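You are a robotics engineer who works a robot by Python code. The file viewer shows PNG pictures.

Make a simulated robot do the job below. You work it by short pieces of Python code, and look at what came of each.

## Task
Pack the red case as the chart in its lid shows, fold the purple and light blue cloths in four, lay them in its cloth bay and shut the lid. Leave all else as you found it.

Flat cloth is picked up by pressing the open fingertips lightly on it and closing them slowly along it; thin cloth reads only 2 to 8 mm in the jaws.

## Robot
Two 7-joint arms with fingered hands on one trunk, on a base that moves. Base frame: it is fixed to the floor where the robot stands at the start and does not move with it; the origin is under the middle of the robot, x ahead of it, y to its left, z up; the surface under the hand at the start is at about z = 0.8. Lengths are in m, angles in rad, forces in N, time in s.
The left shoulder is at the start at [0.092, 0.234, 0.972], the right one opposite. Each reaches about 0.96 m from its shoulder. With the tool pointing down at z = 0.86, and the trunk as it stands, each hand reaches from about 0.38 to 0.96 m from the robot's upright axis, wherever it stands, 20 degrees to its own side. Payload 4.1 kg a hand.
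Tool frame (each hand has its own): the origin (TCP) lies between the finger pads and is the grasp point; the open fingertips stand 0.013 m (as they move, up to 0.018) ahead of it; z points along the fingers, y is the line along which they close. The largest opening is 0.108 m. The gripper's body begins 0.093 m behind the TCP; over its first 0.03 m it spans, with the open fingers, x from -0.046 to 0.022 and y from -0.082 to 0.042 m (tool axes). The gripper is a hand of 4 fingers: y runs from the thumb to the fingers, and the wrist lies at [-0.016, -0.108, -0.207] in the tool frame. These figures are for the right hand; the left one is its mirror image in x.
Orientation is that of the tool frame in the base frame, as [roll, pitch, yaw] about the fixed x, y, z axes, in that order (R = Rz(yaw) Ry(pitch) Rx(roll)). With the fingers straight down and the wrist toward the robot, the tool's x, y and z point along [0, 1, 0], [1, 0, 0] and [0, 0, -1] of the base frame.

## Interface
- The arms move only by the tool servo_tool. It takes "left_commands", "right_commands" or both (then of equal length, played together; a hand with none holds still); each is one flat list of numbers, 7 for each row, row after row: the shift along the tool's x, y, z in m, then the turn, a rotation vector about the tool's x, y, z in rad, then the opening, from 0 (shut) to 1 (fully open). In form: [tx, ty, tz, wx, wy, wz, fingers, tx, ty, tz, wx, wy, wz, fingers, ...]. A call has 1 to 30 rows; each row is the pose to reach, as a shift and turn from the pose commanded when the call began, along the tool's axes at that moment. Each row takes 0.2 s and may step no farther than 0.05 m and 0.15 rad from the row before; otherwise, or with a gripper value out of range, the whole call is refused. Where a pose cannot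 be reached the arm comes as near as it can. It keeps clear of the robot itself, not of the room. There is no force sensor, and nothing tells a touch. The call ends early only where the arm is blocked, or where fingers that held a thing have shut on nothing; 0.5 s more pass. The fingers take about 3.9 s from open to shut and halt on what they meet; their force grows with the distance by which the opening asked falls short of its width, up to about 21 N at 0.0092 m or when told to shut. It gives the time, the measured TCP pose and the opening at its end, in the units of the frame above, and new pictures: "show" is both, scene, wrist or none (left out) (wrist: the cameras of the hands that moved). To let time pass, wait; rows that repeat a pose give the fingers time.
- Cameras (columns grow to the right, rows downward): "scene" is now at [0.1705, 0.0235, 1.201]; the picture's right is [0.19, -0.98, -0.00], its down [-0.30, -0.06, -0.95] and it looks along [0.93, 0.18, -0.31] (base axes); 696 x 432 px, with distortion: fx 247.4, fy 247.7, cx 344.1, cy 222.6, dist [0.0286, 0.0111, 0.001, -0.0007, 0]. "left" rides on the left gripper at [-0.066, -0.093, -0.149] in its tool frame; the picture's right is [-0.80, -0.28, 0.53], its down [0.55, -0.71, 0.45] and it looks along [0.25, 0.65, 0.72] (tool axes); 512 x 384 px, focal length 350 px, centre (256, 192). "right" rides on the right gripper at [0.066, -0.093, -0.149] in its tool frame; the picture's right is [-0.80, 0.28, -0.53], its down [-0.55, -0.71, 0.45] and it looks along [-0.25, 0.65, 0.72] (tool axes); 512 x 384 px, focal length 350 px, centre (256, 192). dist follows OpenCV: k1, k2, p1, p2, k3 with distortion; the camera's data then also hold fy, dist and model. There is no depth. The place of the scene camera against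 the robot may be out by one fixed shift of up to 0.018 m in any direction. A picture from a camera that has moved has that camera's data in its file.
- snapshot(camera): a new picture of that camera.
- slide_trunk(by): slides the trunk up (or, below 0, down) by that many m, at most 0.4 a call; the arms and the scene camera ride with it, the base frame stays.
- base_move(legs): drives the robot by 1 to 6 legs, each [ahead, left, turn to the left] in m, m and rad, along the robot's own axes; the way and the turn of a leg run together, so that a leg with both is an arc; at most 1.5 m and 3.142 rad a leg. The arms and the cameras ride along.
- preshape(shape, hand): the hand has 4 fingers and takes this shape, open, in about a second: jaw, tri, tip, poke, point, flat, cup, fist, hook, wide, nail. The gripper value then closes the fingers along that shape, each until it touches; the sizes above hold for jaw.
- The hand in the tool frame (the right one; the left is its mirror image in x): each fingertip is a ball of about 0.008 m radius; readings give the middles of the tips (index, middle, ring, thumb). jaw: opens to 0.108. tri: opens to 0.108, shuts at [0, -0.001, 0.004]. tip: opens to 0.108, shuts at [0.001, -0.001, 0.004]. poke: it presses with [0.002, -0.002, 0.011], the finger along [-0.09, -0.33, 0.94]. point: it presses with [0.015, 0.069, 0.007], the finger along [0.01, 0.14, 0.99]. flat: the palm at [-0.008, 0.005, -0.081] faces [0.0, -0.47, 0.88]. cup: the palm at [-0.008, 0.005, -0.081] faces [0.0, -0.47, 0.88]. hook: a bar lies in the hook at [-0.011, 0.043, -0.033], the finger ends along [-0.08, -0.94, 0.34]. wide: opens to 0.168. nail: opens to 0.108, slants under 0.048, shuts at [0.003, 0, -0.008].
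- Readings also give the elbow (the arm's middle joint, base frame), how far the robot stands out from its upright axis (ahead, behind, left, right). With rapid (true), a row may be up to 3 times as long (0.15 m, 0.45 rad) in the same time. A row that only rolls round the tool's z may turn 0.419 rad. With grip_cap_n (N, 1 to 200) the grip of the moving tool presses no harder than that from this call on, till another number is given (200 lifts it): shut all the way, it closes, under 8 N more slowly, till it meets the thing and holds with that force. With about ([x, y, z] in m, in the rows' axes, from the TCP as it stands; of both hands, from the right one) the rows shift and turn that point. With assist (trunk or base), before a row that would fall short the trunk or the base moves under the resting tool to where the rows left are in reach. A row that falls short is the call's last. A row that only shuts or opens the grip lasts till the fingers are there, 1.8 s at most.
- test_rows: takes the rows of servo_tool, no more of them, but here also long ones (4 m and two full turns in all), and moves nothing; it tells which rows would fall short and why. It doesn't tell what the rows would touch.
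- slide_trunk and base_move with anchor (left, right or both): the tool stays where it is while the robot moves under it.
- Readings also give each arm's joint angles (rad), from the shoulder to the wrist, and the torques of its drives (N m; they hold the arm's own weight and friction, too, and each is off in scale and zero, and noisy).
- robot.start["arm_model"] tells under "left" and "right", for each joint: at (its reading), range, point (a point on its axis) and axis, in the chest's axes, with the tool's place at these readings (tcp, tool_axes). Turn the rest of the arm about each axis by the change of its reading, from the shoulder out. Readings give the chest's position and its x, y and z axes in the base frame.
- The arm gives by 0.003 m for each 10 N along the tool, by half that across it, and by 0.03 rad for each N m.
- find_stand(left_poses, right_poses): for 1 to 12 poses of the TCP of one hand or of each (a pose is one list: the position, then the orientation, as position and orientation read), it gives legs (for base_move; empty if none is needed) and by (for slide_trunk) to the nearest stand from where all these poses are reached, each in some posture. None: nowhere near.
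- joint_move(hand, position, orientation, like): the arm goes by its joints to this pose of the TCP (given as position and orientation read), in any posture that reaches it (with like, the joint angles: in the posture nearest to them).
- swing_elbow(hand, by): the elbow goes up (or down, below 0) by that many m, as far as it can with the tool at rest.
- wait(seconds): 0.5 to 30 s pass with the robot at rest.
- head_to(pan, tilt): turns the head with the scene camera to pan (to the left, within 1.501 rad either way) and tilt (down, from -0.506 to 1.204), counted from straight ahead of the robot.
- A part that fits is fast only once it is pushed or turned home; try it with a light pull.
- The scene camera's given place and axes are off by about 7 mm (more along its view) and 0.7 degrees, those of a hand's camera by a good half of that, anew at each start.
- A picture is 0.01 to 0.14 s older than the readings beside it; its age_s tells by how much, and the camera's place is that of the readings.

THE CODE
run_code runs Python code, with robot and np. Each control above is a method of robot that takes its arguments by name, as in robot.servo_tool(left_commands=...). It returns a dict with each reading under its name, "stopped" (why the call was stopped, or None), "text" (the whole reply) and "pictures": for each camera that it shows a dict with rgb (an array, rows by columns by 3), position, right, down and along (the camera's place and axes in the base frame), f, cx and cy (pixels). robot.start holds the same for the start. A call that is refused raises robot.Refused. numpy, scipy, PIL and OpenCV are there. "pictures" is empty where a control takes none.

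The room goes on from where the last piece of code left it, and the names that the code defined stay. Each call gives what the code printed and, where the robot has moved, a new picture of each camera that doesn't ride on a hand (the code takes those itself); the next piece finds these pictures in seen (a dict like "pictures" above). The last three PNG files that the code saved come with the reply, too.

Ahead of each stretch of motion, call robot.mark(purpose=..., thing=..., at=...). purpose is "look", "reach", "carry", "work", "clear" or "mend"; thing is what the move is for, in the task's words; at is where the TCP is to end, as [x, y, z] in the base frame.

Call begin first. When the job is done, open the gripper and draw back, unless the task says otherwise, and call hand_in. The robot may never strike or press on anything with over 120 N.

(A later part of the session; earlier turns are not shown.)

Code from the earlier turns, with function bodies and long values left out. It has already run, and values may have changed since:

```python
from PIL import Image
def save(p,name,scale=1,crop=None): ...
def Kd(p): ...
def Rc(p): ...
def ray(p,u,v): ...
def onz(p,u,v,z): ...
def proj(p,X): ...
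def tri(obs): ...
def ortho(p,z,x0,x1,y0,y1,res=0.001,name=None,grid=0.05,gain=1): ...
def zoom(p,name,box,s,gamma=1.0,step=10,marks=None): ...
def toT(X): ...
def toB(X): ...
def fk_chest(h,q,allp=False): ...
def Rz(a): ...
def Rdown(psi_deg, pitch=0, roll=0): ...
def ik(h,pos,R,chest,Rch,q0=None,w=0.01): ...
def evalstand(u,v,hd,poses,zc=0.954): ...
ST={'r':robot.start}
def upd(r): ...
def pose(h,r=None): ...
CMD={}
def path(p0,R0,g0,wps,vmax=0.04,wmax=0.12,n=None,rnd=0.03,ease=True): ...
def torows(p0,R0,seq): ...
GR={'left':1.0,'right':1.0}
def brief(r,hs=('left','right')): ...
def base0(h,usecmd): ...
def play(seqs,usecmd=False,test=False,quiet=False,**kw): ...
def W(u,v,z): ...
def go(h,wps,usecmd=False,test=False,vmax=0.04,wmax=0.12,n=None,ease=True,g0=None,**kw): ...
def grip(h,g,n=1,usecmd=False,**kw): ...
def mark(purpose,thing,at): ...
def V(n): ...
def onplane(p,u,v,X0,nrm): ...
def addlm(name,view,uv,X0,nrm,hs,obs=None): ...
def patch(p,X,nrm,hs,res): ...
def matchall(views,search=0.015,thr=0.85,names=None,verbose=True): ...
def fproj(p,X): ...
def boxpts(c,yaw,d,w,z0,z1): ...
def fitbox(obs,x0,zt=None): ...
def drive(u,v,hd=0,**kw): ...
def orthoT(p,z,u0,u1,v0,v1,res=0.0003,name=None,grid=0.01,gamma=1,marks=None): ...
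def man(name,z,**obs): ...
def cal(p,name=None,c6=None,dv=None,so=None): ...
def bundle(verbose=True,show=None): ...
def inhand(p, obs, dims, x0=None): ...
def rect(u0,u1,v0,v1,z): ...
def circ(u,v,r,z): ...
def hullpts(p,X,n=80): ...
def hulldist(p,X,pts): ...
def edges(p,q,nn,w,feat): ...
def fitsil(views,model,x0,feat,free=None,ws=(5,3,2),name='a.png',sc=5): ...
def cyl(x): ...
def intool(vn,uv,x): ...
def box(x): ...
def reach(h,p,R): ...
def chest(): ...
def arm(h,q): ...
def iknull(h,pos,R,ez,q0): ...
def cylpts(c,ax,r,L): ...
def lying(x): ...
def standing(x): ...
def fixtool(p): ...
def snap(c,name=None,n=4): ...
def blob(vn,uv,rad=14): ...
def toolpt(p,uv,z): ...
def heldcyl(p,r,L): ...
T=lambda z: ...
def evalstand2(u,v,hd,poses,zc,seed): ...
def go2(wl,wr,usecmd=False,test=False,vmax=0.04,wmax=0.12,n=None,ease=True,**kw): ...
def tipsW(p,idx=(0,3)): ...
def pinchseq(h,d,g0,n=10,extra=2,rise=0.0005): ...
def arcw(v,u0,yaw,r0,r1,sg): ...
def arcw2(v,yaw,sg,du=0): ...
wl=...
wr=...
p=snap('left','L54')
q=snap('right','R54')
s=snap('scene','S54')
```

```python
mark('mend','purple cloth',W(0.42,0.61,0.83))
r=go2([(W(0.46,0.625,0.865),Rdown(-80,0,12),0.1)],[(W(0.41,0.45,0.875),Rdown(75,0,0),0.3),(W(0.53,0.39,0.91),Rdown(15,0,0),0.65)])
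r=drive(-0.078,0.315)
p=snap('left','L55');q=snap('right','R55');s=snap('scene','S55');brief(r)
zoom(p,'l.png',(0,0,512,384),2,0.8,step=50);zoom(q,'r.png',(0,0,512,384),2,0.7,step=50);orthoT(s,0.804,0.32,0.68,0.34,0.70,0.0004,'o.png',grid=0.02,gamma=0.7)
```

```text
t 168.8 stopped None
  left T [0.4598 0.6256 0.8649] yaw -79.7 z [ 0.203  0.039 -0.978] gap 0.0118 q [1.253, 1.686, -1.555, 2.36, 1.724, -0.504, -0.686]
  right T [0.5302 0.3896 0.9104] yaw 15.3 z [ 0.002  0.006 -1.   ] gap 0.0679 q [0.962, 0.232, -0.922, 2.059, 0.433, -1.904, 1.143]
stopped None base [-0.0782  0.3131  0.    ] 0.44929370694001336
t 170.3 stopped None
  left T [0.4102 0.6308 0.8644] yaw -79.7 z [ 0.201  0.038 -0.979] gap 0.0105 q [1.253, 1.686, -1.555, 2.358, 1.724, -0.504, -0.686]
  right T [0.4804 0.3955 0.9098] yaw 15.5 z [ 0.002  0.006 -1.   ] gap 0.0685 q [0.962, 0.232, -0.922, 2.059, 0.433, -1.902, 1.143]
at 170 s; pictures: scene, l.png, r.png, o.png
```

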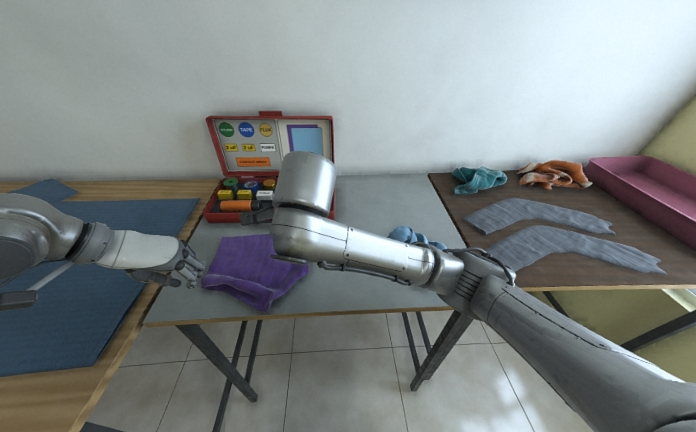

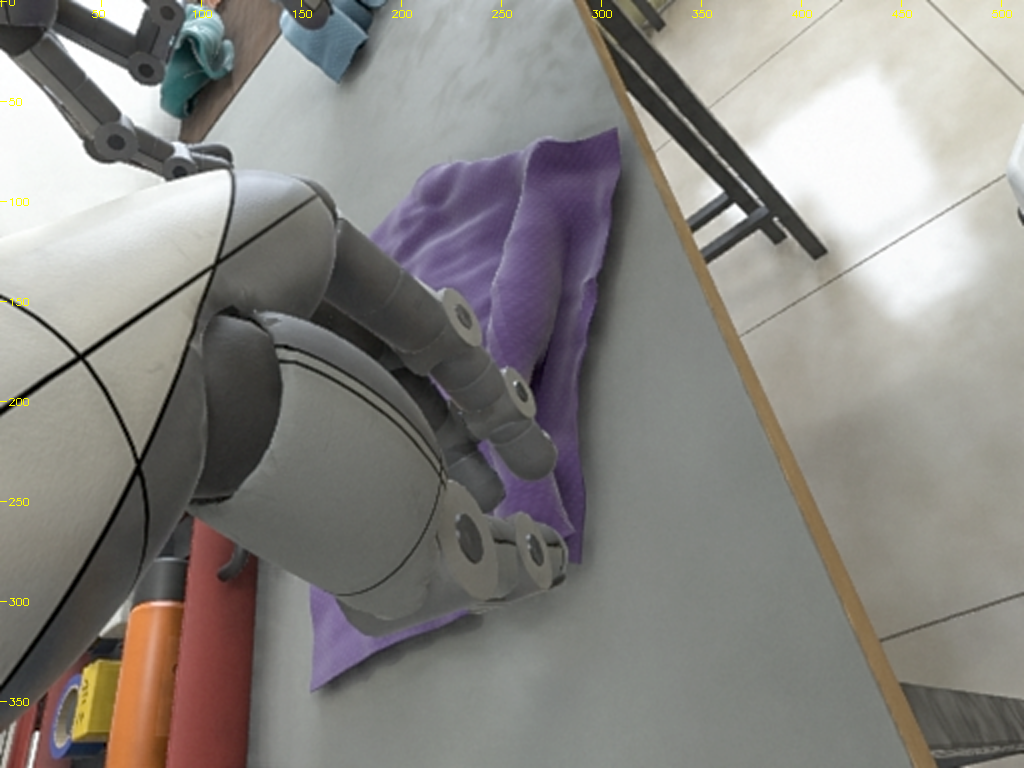

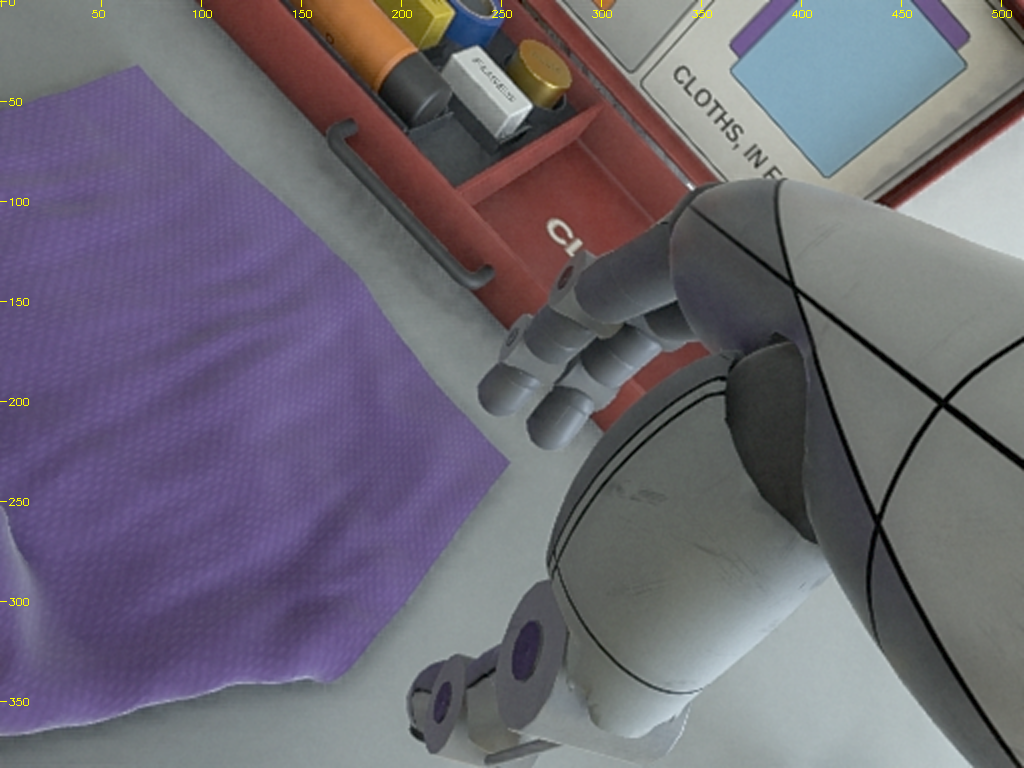

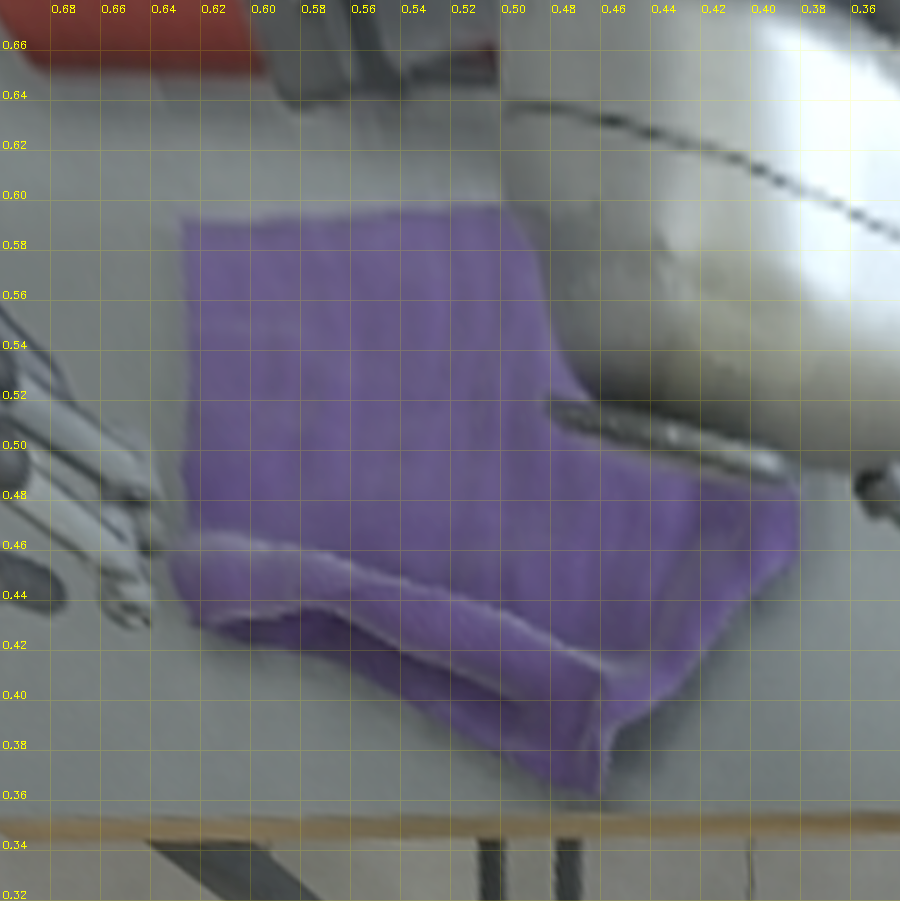

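```python
R80=Rdown(-80,0,12)
r=go('left',[(W(0.403,0.616,0.832),R80,0.1,0.02),(W(0.45,0.614,0.8225),R80,0.1,0.012),(W(0.452,0.614,0.8143),R80,0.1,0.005)])
p=snap('left','L56');print(r['left_joint torques']);print(toT(np.array(tipsW(p,(0,1,3)))))
zoom(p,'l.png',(140,40,400,384),3,0.7)
```

```text
t 172.8 stopped None
  left T [0.4514 0.6134 0.8155] yaw -80.2 z [ 0.209  0.035 -0.977] gap 0.0105 q [1.183, 1.518, -1.569, 2.224, 1.609, -0.45, -0.642]
[14.46, 9.1, 9.36, 1.58, -0.74, 0.36, 0.01]
[[0.4466 0.5993 0.8099]
 [0.4655 0.6022 0.8138]
 [0.4503 0.6291 0.8114]]
at 173 s; pictures: scene, l.png
```

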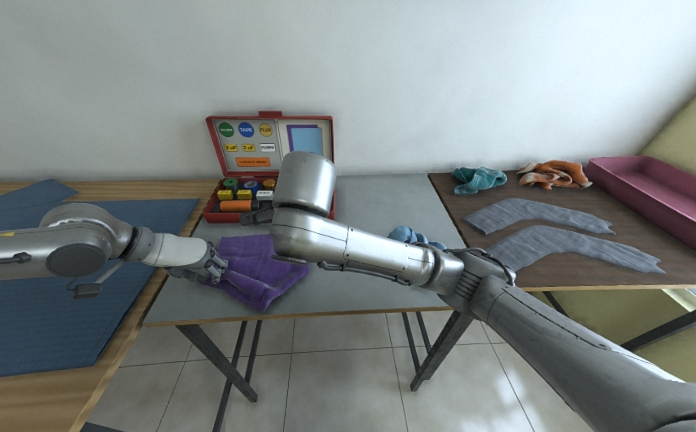

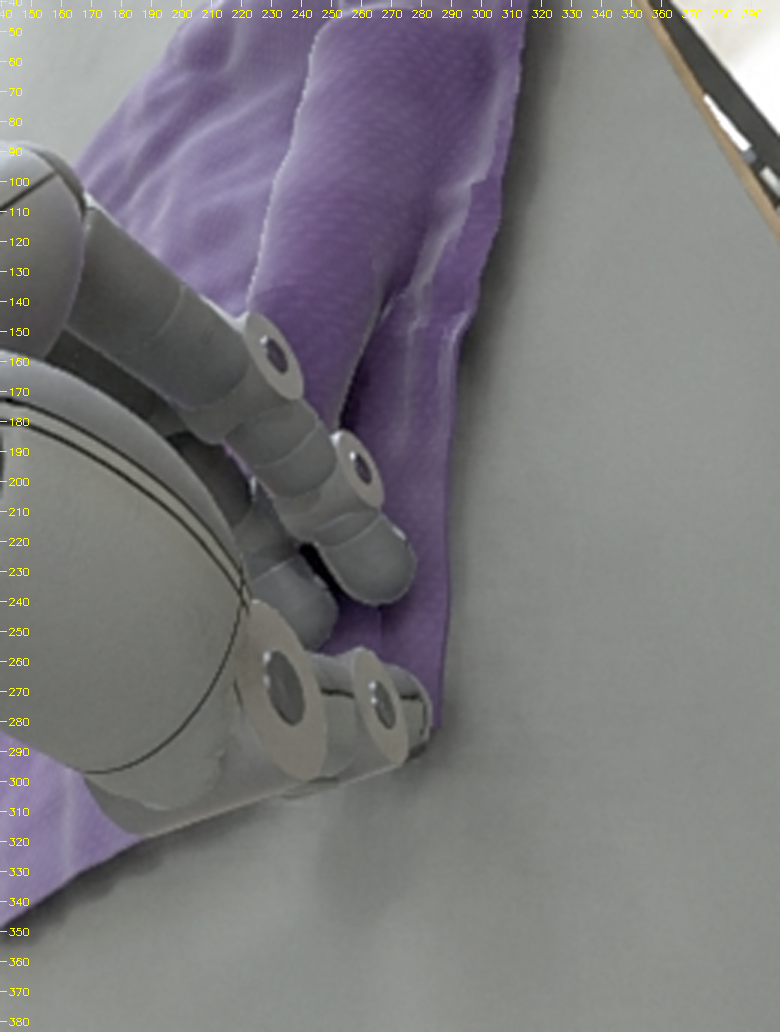

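```python
r=go('left',[(W(0.448,0.614,0.8135),R80,0.1,0.006),(W(0.382,0.622,0.8135),R80,0.1,0.009)],usecmd=True)
p=snap('left','L57');s=snap('scene','S57');print(r['left_joint torques'])
zoom(p,'l.png',(0,0,400,384),2.5,0.7,step=50);orthoT(s,0.804,0.32,0.68,0.34,0.70,0.0004,'o.png',grid=0.02,gamma=0.7)
```

```text
t 175.1 stopped None
  left T [0.3817 0.6213 0.8154] yaw -80.1 z [ 0.211  0.033 -0.977] gap 0.0105 q [1.089, 1.66, -1.588, 2.41, 1.405, -0.387, -0.522]
[10.03, 9.2, 7.01, 2.95, -0.67, 0.01, 0.07]
at 175 s; pictures: scene, l.png, o.png
```

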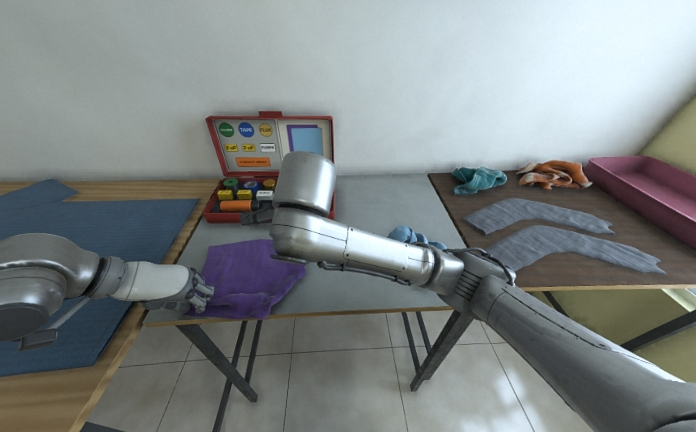

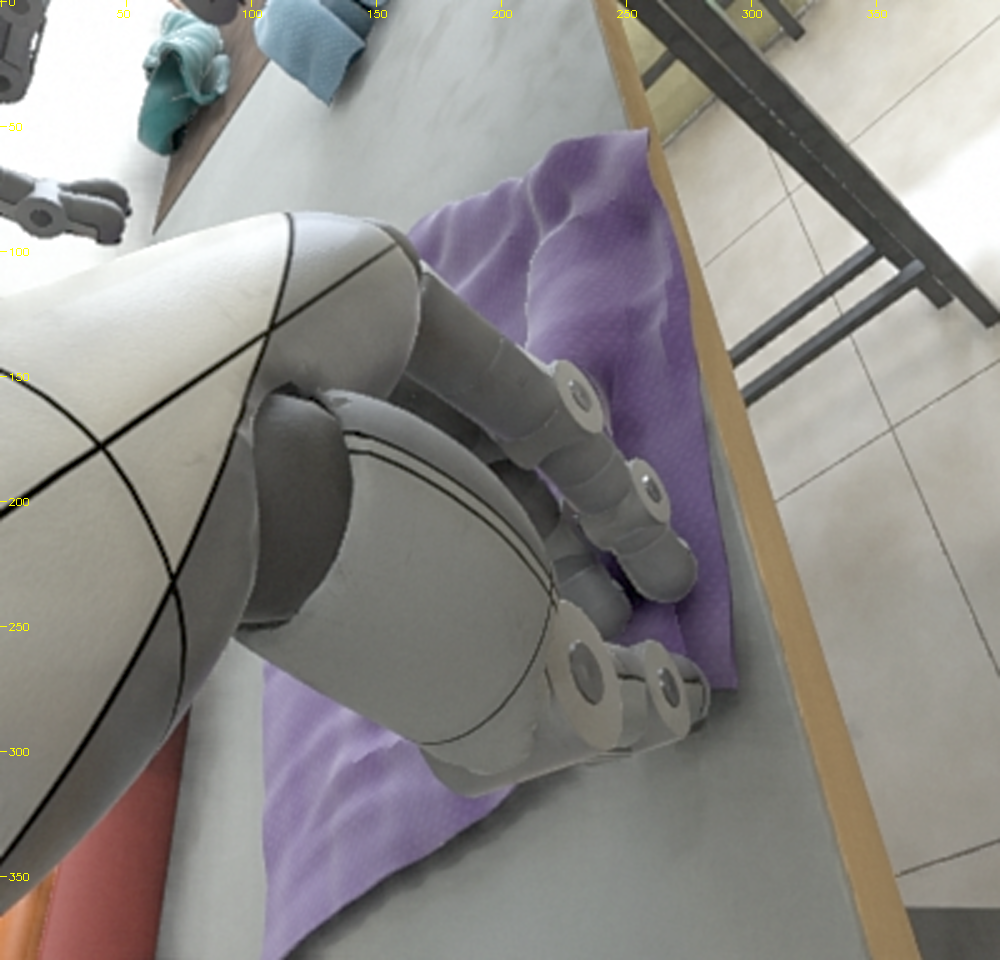

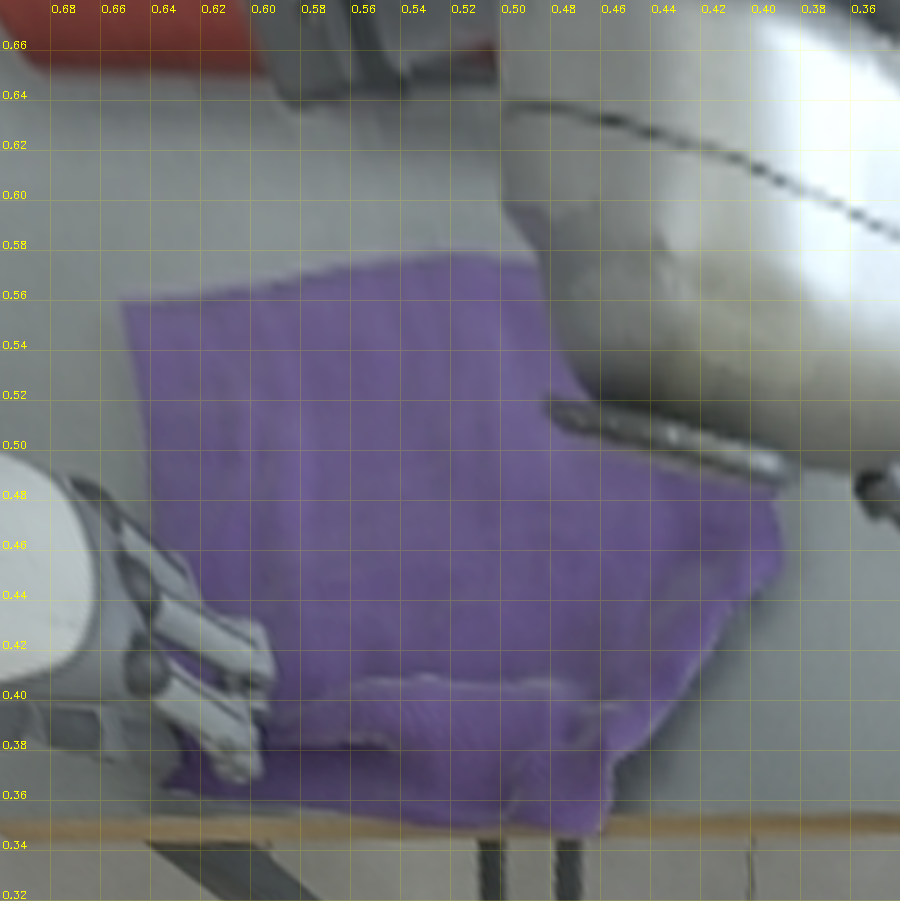

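```python
mark('reach','purple cloth',W(0.44,0.61,0.813))
wl=[(W(0.385,0.622,0.84),None,0.15,0.02),(W(0.45,0.615,0.865),Rdown(-45,0,4),0.4),(W(0.45,0.612,0.86),Rdown(-8,0,0),0.5)]
wr=[(W(0.46,0.425,0.86),Rdown(8,0,0),0.6)]
go2(wl,wr,test=True)
```

```text
14 rows: every row is in reach
left fingertips at the last pose, as now bent (base frame): [[0.671, 0.352, 0.854], [0.681, 0.368, 0.854], [0.674, 0.393, 0.918], [0.653, 0.375, 0.854]]
right fingertips at the last pose, as now bent (base frame): [[0.64, 0.19, 0.856], [0.635, 0.172, 0.856], [0.58, 0.169, 0.92], [0.553, 0.2, 0.857]]
at 175 s; pictures: scene
```

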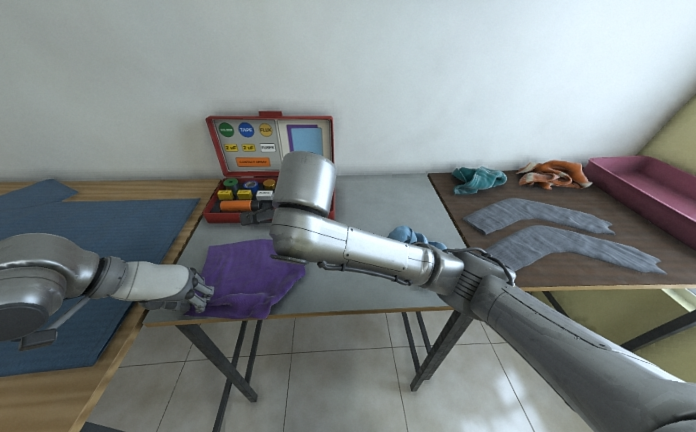

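```python
r=go2(wl,wr);print(toT(r['left_elbow']),toT(r['right_elbow']))
p=snap('left','L58');q=snap('right','R58');s=snap('scene','S58')
i1=orthoT(p,0.804,0.33,0.63,0.36,0.68,0.0004,None,grid=0.02,gamma=0.7);i2=orthoT(q,0.804,0.33,0.63,0.36,0.68,0.0004,None,grid=0.02,gamma=0.7)
Image.fromarray(np.concatenate([i1,i2],1)).save('o.png')
orthoT(s,0.804,0.32,0.68,0.34,0.70,0.0004,'o2.png',grid=0.02,gamma=0.7)
```

```text
t 178.4 stopped None
  left T [0.4499 0.612  0.8582] yaw -8.0 z [-0.     0.002 -1.   ] gap 0.053 q [0.941, 1.504, -1.344, 2.435, 0.576, -0.986, 1.372]
  right T [0.4606 0.4255 0.8601] yaw 8.2 z [-0.002 -0.    -1.   ] gap 0.0645 q [1.009, 0.222, -1.136, 2.002, 0.41, -1.873, 1.428]
[0.148 0.91  1.151] [0.3416 0.0785 0.938 ]
at 178 s; pictures: scene, o.png, o2.png
```

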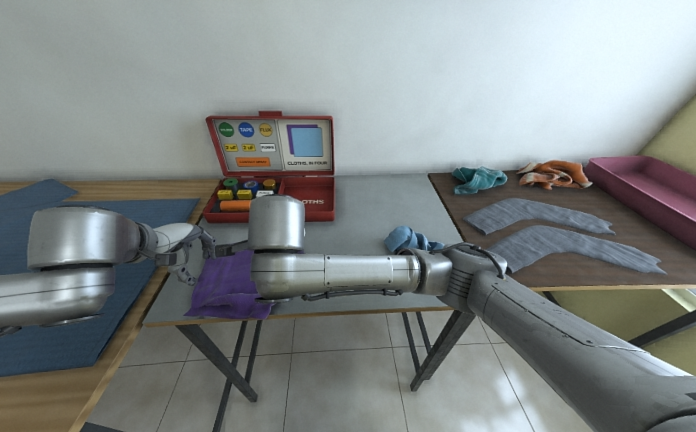

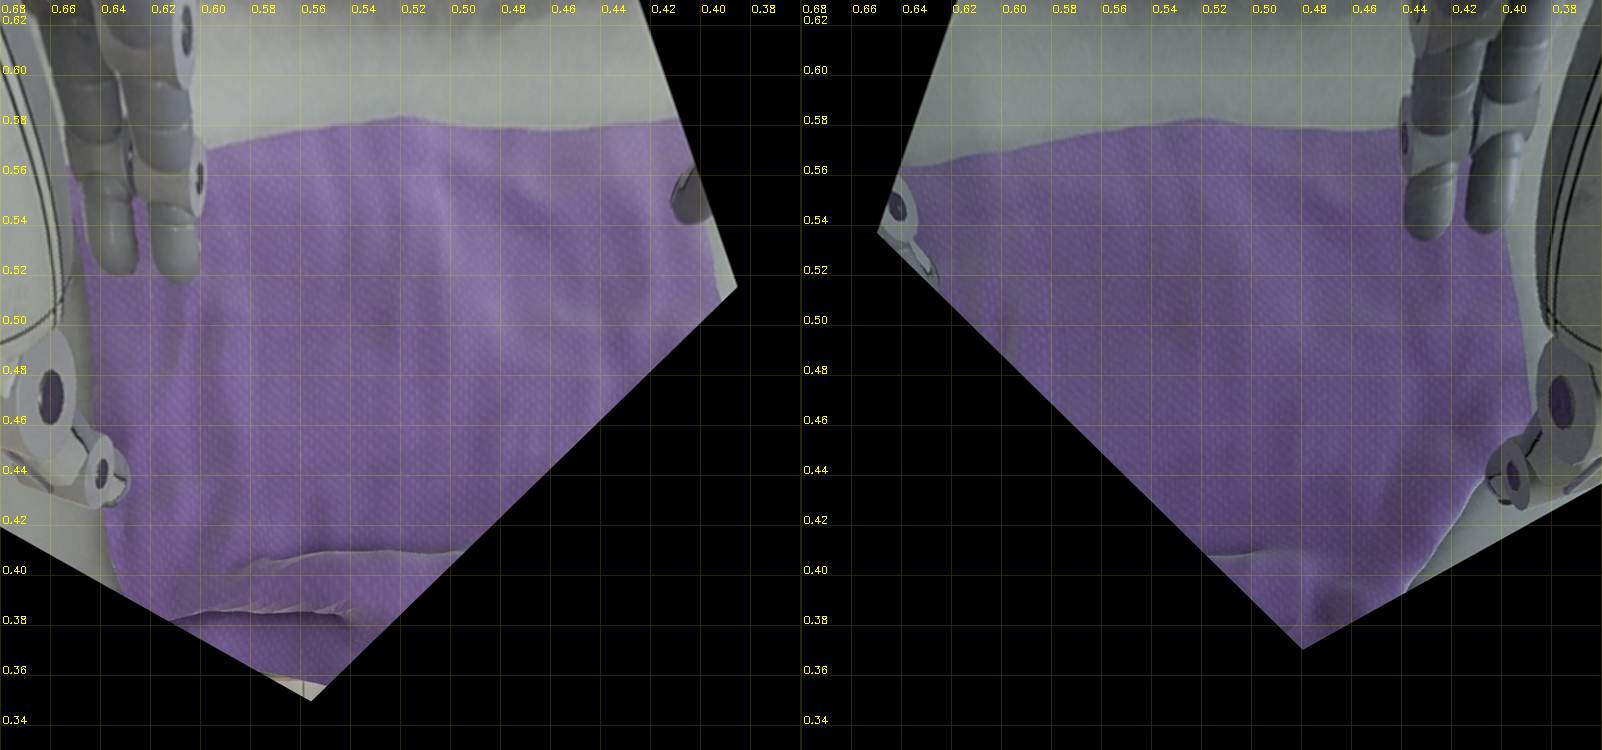

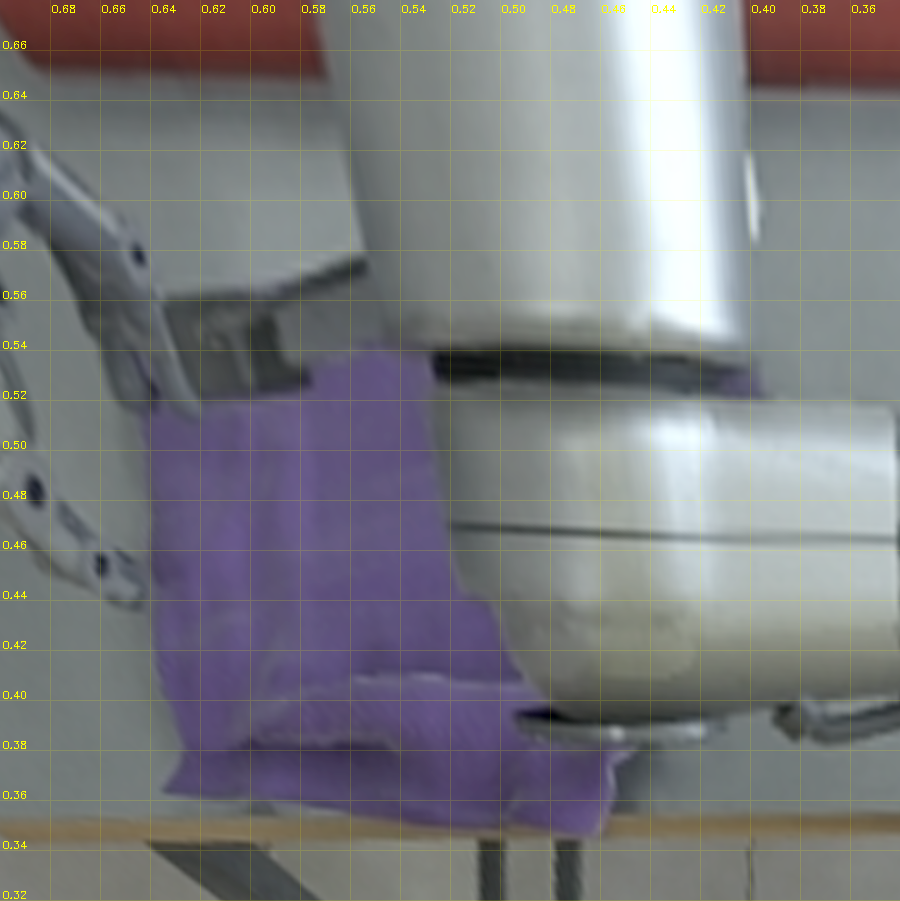

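```python
r=upd(robot.swing_elbow(hand='right',by=0.1));CMD.pop('right',None);print(toT(r['right_elbow']))
RL=Rdown(0,0,0);RR_=Rdown(4,0,0)
wl=[(W(0.444,0.604,0.828),RL,0.40,0.015),(W(0.444,0.604,0.8115),RL,0.40,0.006)];wr=[(W(0.455,0.443,0.828),RR_,0.52,0.015),(W(0.455,0.443,0.8115),RR_,0.52,0.006)]
go2(wl,wr,test=True)
```

```text
[0.3833 0.0549 1.033 ]
7 rows: every row is in reach
left fingertips at the last pose, as now bent (base frame): [[0.684, 0.338, 0.807], [0.692, 0.356, 0.807], [0.661, 0.389, 0.872], [0.626, 0.379, 0.809]]
right fingertips at the last pose, as now bent (base frame): [[0.64, 0.206, 0.808], [0.633, 0.188, 0.808], [0.581, 0.188, 0.871], [0.559, 0.222, 0.809]]
at 179 s; pictures: scene
```

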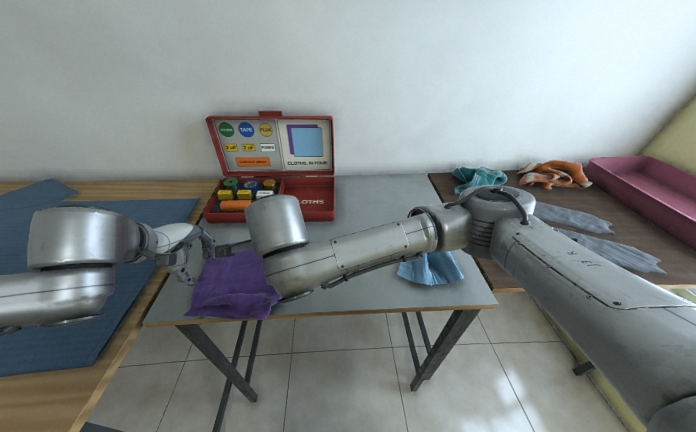

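```python
fl=[(W(0.455,0.604,0.86),RL,0),(W(0.47,0.604,0.935),RL,0),(W(0.52,0.604,0.885),RL,0),(W(0.60,0.604,0.826),RL,0)]
fr=[(W(0.46,0.443,0.86),RR_,0),(W(0.47,0.443,0.935),RR_,0),(W(0.52,0.443,0.885),RR_,0),(W(0.60,0.443,0.826),RR_,0)]
t=go2(wl+fl,wr+fr,test=True)
if 'every row' in t['text']:
    r=go2(wl,wr);print(r['left_joint torques'],r['right_joint torques'])
    p=snap('left','L59');q=snap('right','R59');print(toT(np.array(tipsW(p,(0,1,3))+tipsW(q,(0,1,3)))))
    zoom(p,'l.png',(140,100,400,384),3,0.7);zoom(q,'r.png',(110,100,370,384),3,0.6)
```

```text
15 rows: every row is in reach
left fingertips at the last pose, as now bent (base frame): [[0.826, 0.273, 0.821], [0.834, 0.291, 0.821], [0.803, 0.324, 0.886], [0.768, 0.314, 0.823]]
right fingertips at the last pose, as now bent (base frame): [[0.771, 0.145, 0.822], [0.764, 0.127, 0.822], [0.713, 0.127, 0.886], [0.69, 0.161, 0.823]]
t 181.0 stopped None
  left T [0.444  0.6038 0.8134] yaw 0.0 z [-0.002 -0.004 -1.   ] gap 0.0434 q [0.84, 1.395, -1.36, 2.409, 0.414, -1.119, 1.553]
  right T [0.4545 0.443  0.8134] yaw 3.8 z [ 0.001  0.002 -1.   ] gap 0.0561 q [1.206, 0.281, -1.438, 1.953, 0.543, -1.703, 1.799]
[12.56, 10.23, 8.03, 4.1, -1.12, 0.01, 0.06] [18.89, 1.92, 7.04, 1.77, -0.84, -0.06, 0.0]
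[[0.4734 0.5944 0.8097]
 [0.473  0.6137 0.8087]
 [0.4149 0.6069 0.811 ]
 [0.4892 0.4544 0.81  ]
 [0.4912 0.4369 0.8101]
 [0.4182 0.4376 0.8108]]
at 181 s; pictures: scene, l.png, r.png
```

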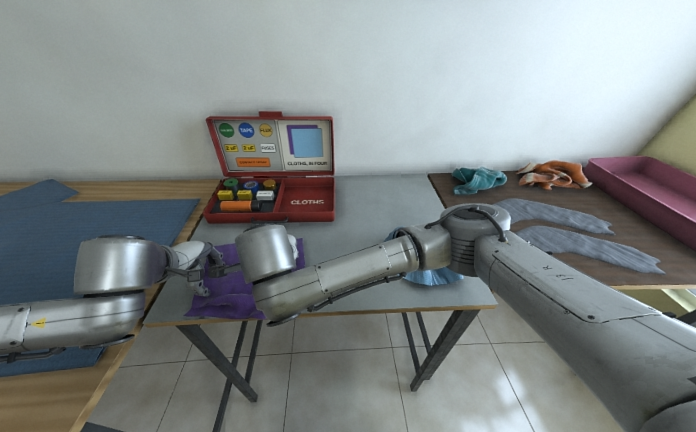

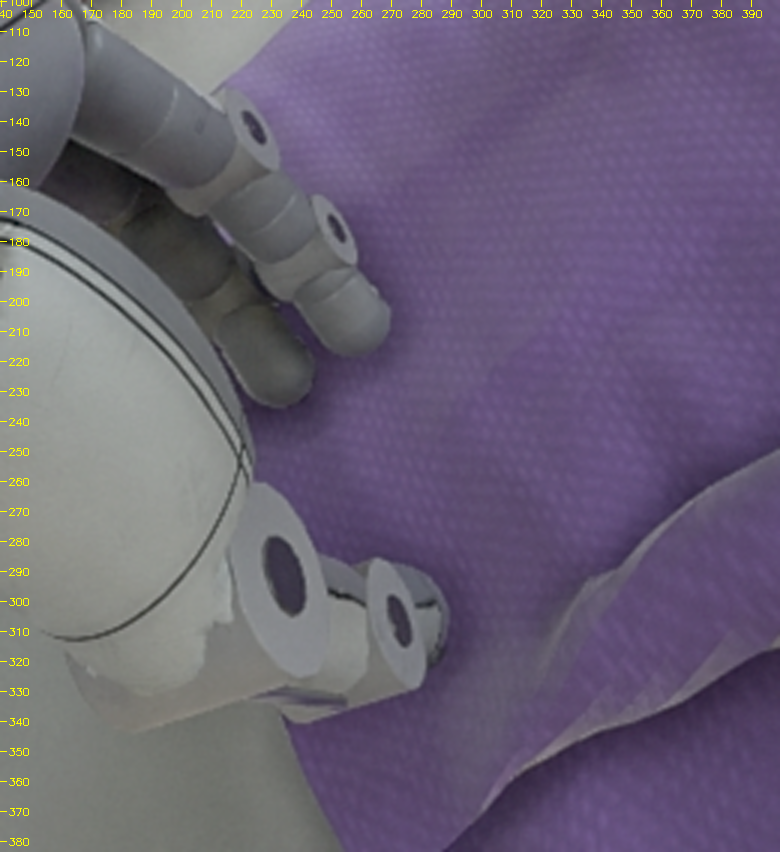

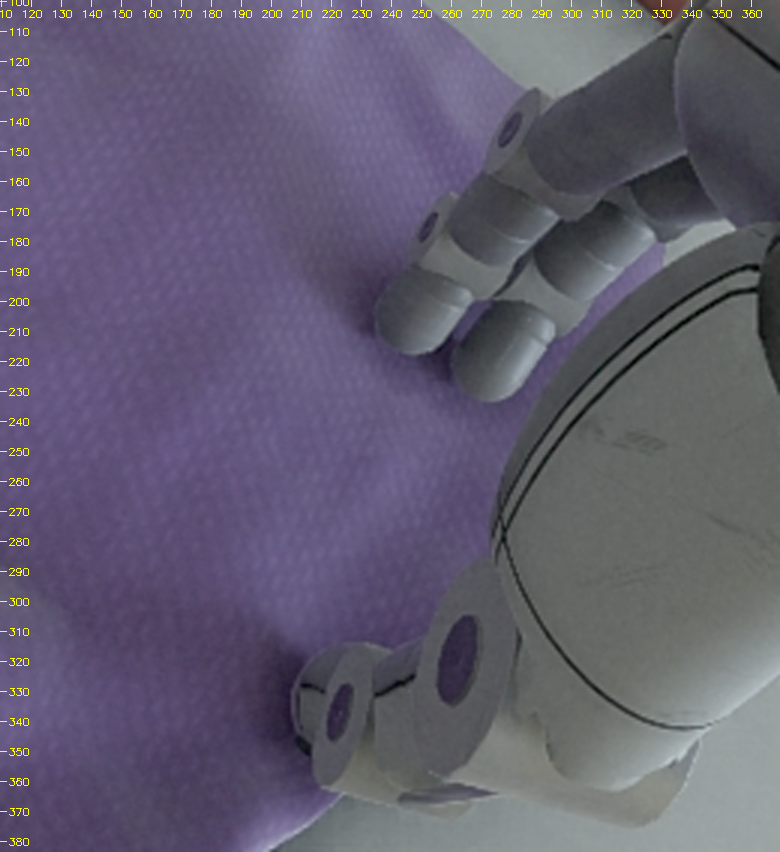

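```python
mark('work','purple cloth',W(0.60,0.604,0.826))
r=play({'left':pinchseq('left',[0,0,0],0.40,n=12,rise=0),'right':pinchseq('right',[0,0,0],0.52,n=12,rise=0)},usecmd=True,grip_cap_n=11)
print(r['left_fingertips'],r['right_fingertips'])
p=snap('left','L60',1);q=snap('right','R60',1)
zoom(p,'l.png',(140,40,512,384),2.6,0.7);zoom(q,'r.png',(0,40,370,384),2.6,0.6)
```

```text
t 186.1 stopped None
  left T [0.4443 0.6036 0.8141] yaw 0.0 z [-0.004 -0.004 -1.   ] gap 0.0 q [0.843, 1.396, -1.358, 2.409, 0.421, -1.119, 1.552]
  right T [0.4546 0.4429 0.8131] yaw 3.8 z [ 0.001  0.003 -1.   ] gap 0.0068 q [1.206, 0.281, -1.438, 1.953, 0.543, -1.703, 1.799]
[[-0.0083, 0.0018, 0.004], [0.0075, 0.0, 0.0036], [0.0266, -0.0065, -0.07], [-0.0007, -0.0049, 0.0054]] [[0.0093, 0.0093, 0.0038], [-0.0086, 0.0088, 0.0028], [-0.0268, -0.0042, -0.0711], [0.0021, -0.006, 0.0012]]
at 186 s; pictures: scene, l.png, r.png
```

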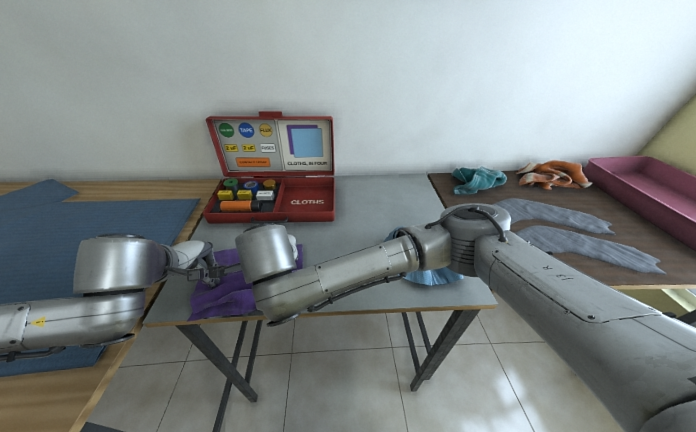

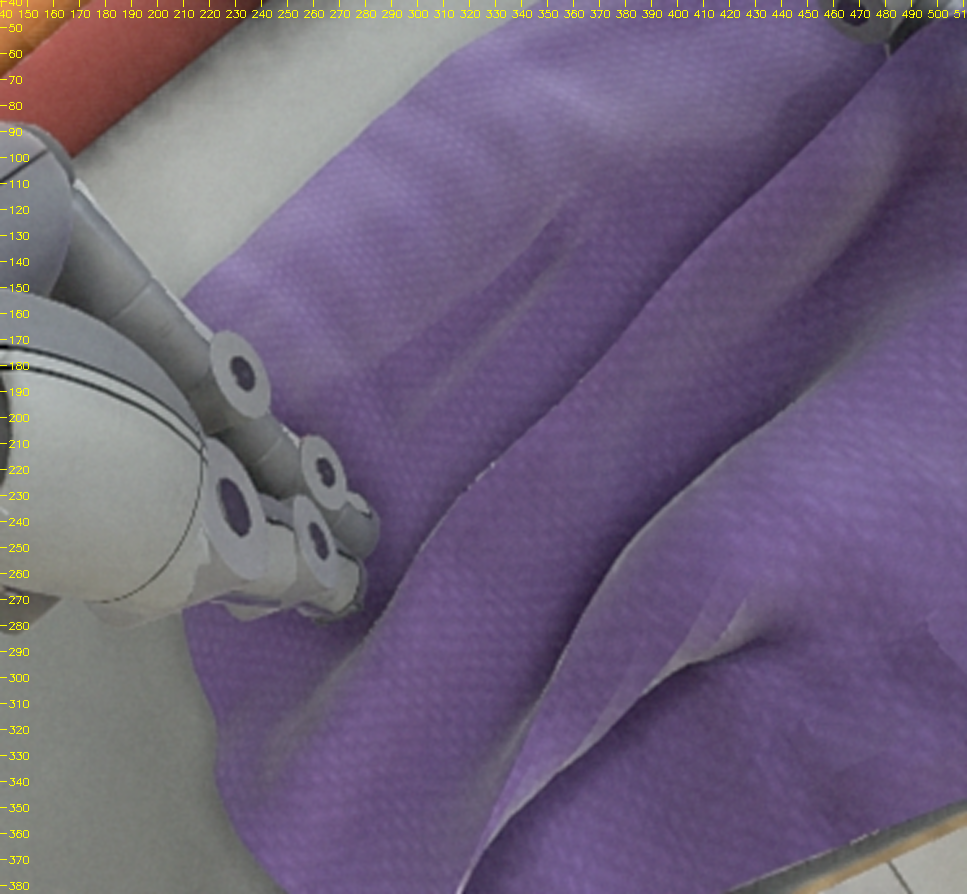

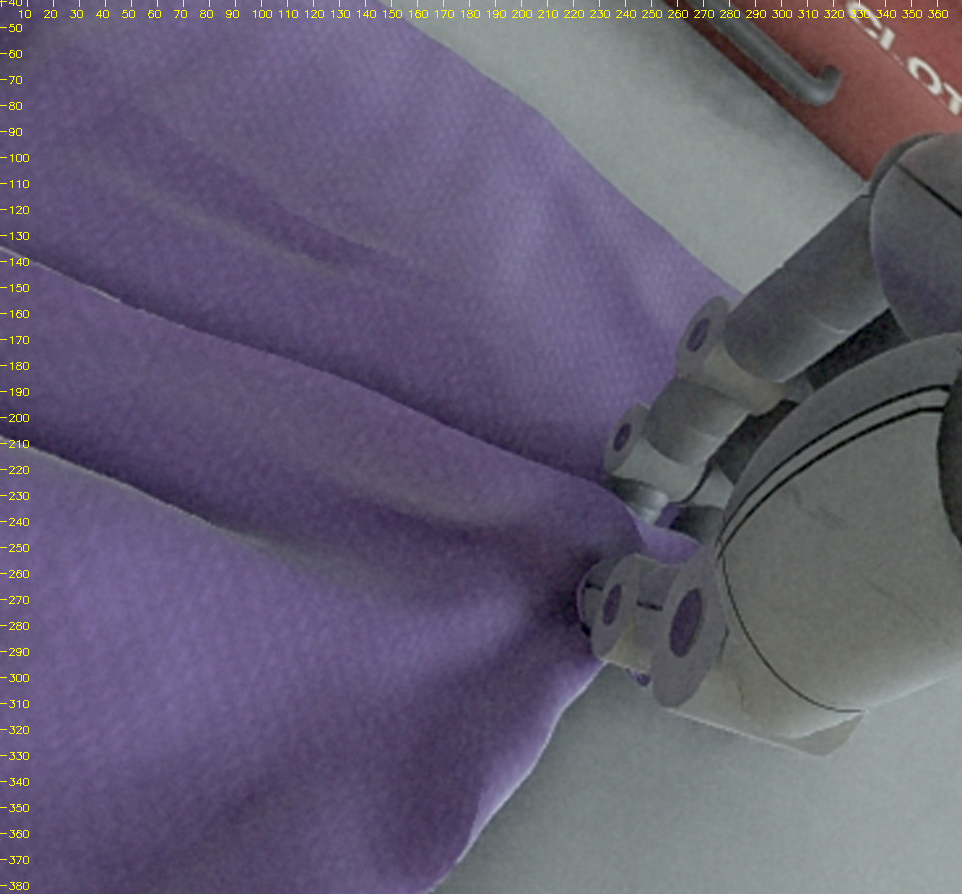

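```python
i1=orthoT(p,0.804,0.33,0.60,0.42,0.68,0.0003,'o.png',grid=0.02,gamma=0.7)
s=snap('scene','S60',1);zoom(s,'s.png',(175,235,315,330),8,0.7)
for uv in [(270,290),(300,250),(330,218),(380,170),(430,120)]:
    print(toT(onz(p,*uv,0.82)),toT(onz(p,*uv,0.83)))
```

```text
[0.4179 0.6006 0.82  ] [0.4129 0.5964 0.83  ]
[0.4278 0.5791 0.82  ] [0.4221 0.5763 0.83  ]
[0.4341 0.5591 0.82  ] [0.4279 0.5577 0.83  ]
[0.4419 0.5277 0.82  ] [0.4352 0.5285 0.83  ]
[0.4504 0.4966 0.82  ] [0.4431 0.4996 0.83  ]
at 186 s; pictures: o.png, s.png
```

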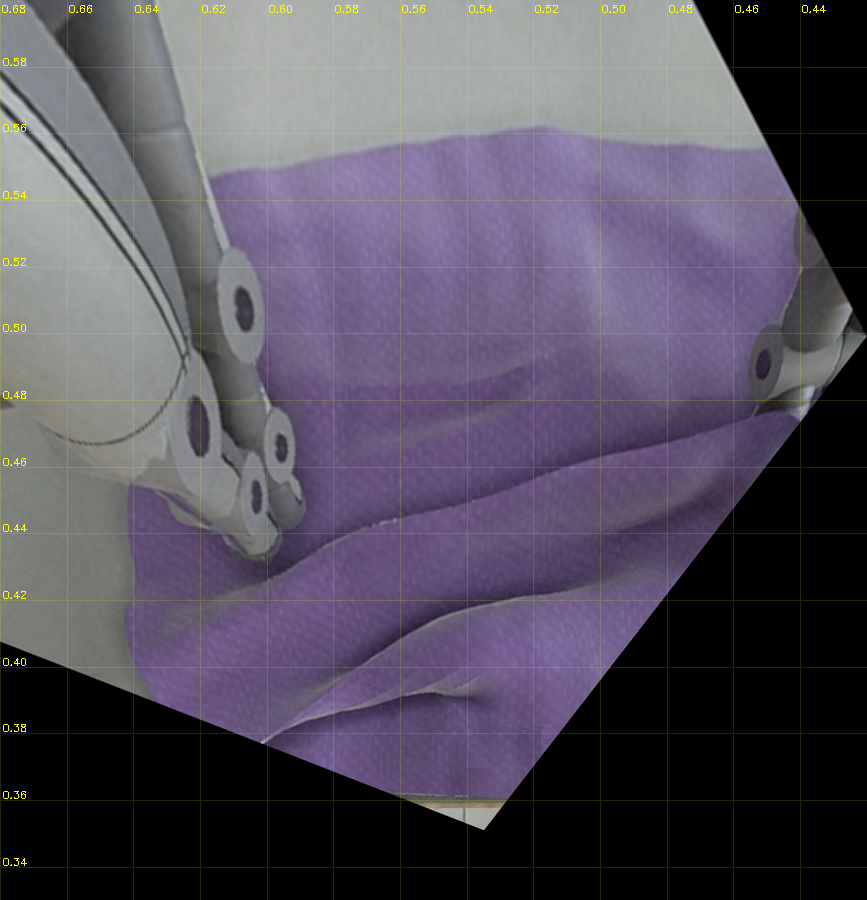

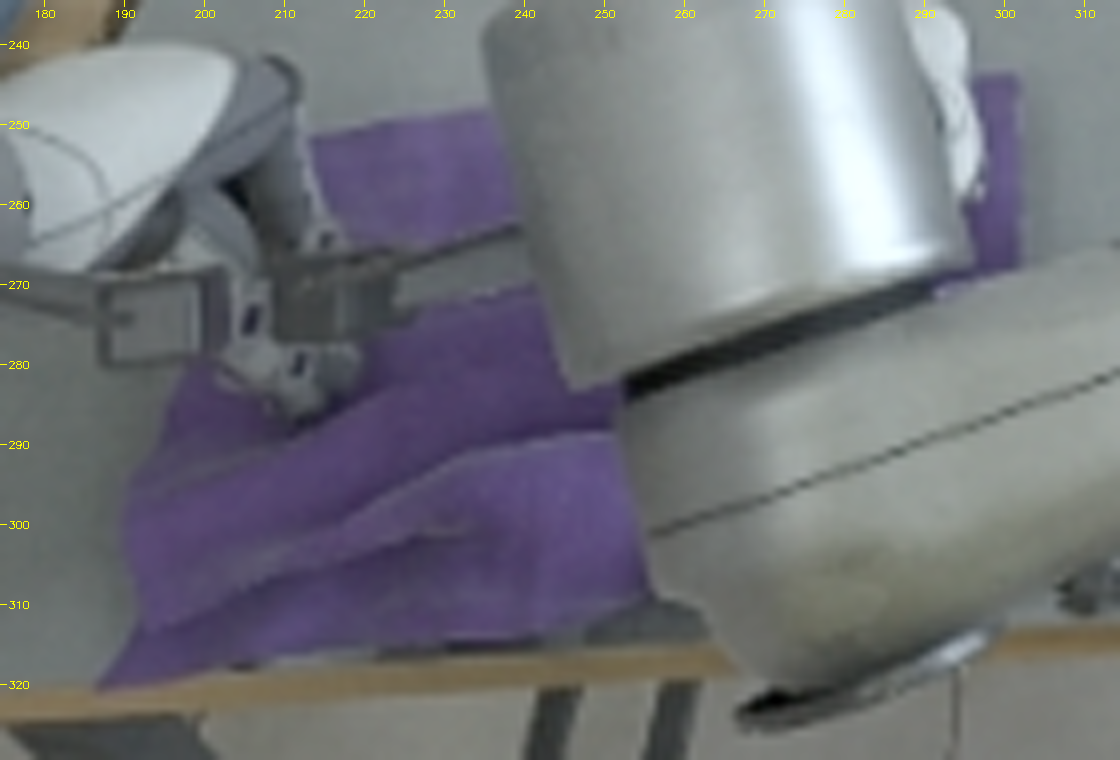

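```python
mark('mend','purple cloth',W(0.411,0.602,0.813))
RL=Rdown(3,-5,0);p0,R0=CMD['left']
seq=[(W(0.446,0.604,0.824),R0,0.0),(W(0.447,0.604,0.84),R0,0.1),(W(0.443,0.603,0.845),RL,0.2),(W(0.436,0.602,0.845),RL,0.3),(W(0.431,0.602,0.843),RL,0.39),(W(0.431,0.602,0.836),RL,0.39),(W(0.431,0.602,0.828),RL,0.39),(W(0.431,0.602,0.82),RL,0.39),(W(0.431,0.602,0.8145),RL,0.39),(W(0.431,0.602,0.8145),RL,0.39)]
cl=[(W(0.431-0.02*min(1,k/10),0.602,0.8145-0.002*min(1,k/10)),RL,0.39*max(0,1-k/10)) for k in range(1,12)]
t=play({'left':seq+cl+[(W(0.43,0.604,0.86),RL,0),(W(0.47,0.604,0.935),RL,0)]},usecmd=True,test=True)
if 'every row' in t['text']:
    r=play({'left':seq},usecmd=True);print(r['right_finger_gap'],r['left_joint torques'])
    p=snap('left','L61',1);zoom(p,'l.png',(140,40,512,384),2.6,0.7);print(toT(np.array(tipsW(p,(0,1,3)))))
```

```text
23 rows: every row is in reach
left fingertips at the last pose, as now bent (base frame): [[0.679, 0.342, 0.931], [0.683, 0.359, 0.931], [0.69, 0.376, 1.004], [0.675, 0.352, 0.93]]
t 188.6 stopped None
  left T [0.4317 0.6018 0.8159] yaw 3.0 z [-0.083 -0.004 -0.997] gap 0.0403 q [0.902, 1.395, -1.375, 2.435, 0.548, -1.183, 1.571]
0.0068 [12.94, 10.81, 8.28, 3.47, -1.25, -0.14, 0.02]
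[[0.4585 0.5946 0.8102]
 [0.459  0.6133 0.8094]
 [0.402  0.6026 0.8156]]
at 189 s; pictures: scene, l.png
```

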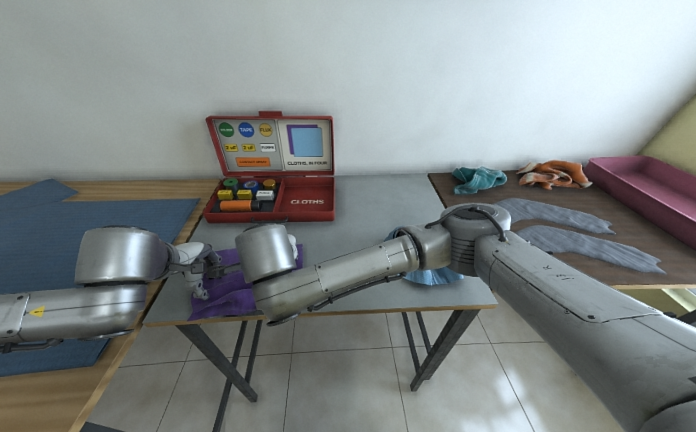

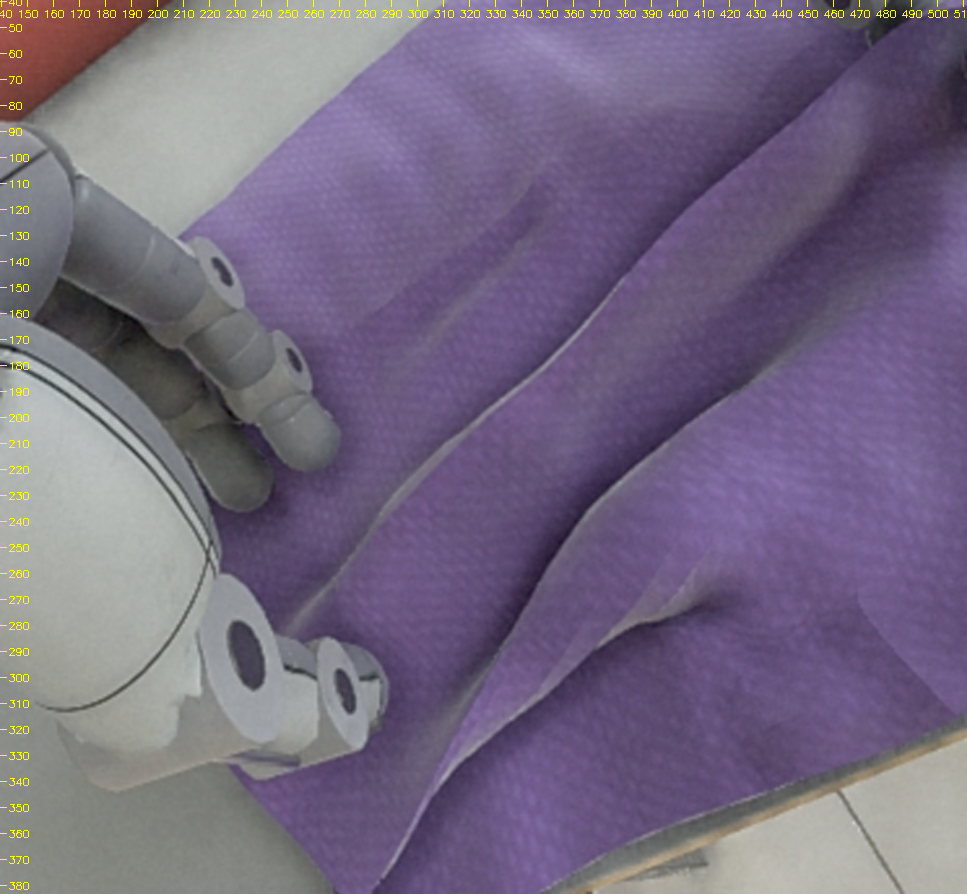

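```python
RL=Rdown(3,0.3,0)
cl=[(W(0.431,0.602,0.8125),Rdown(3,-2,0),0.39),(W(0.431,0.602,0.8115),RL,0.39)]+[(W(0.431-0.012*min(1,k/10),0.602,0.8115),RL,0.39*max(0,1-k/10)) for k in range(1,12)]
t=play({'left':cl+[(W(0.44,0.604,0.86),RL,0),(W(0.47,0.604,0.935),RL,0)]},usecmd=True,test=True)
if 'every row' in t['text']:
    r=play({'left':cl},usecmd=True,grip_cap_n=11);print(r['right_finger_gap'],r['left_fingertips'])
    p=snap('left','L62',1);zoom(p,'l.png',(140,40,512,384),2.6,0.7)
```

```text
15 rows: every row is in reach
left fingertips at the last pose, as now bent (base frame): [[0.702, 0.333, 0.931], [0.71, 0.35, 0.931], [0.683, 0.379, 0.995], [0.654, 0.363, 0.932]]
t 191.7 stopped None
  left T [0.4191 0.6018 0.8127] yaw 3.0 z [-0.    -0.002 -1.   ] gap 0.0102 q [0.815, 1.407, -1.377, 2.482, 0.36, -1.199, 1.639]
0.0068 [[-0.0079, 0.011, 0.0035], [0.0103, 0.0073, 0.0011], [0.0275, -0.0034, -0.0706], [-0.0017, -0.0041, -0.0006]]
at 192 s; pictures: scene, l.png
```

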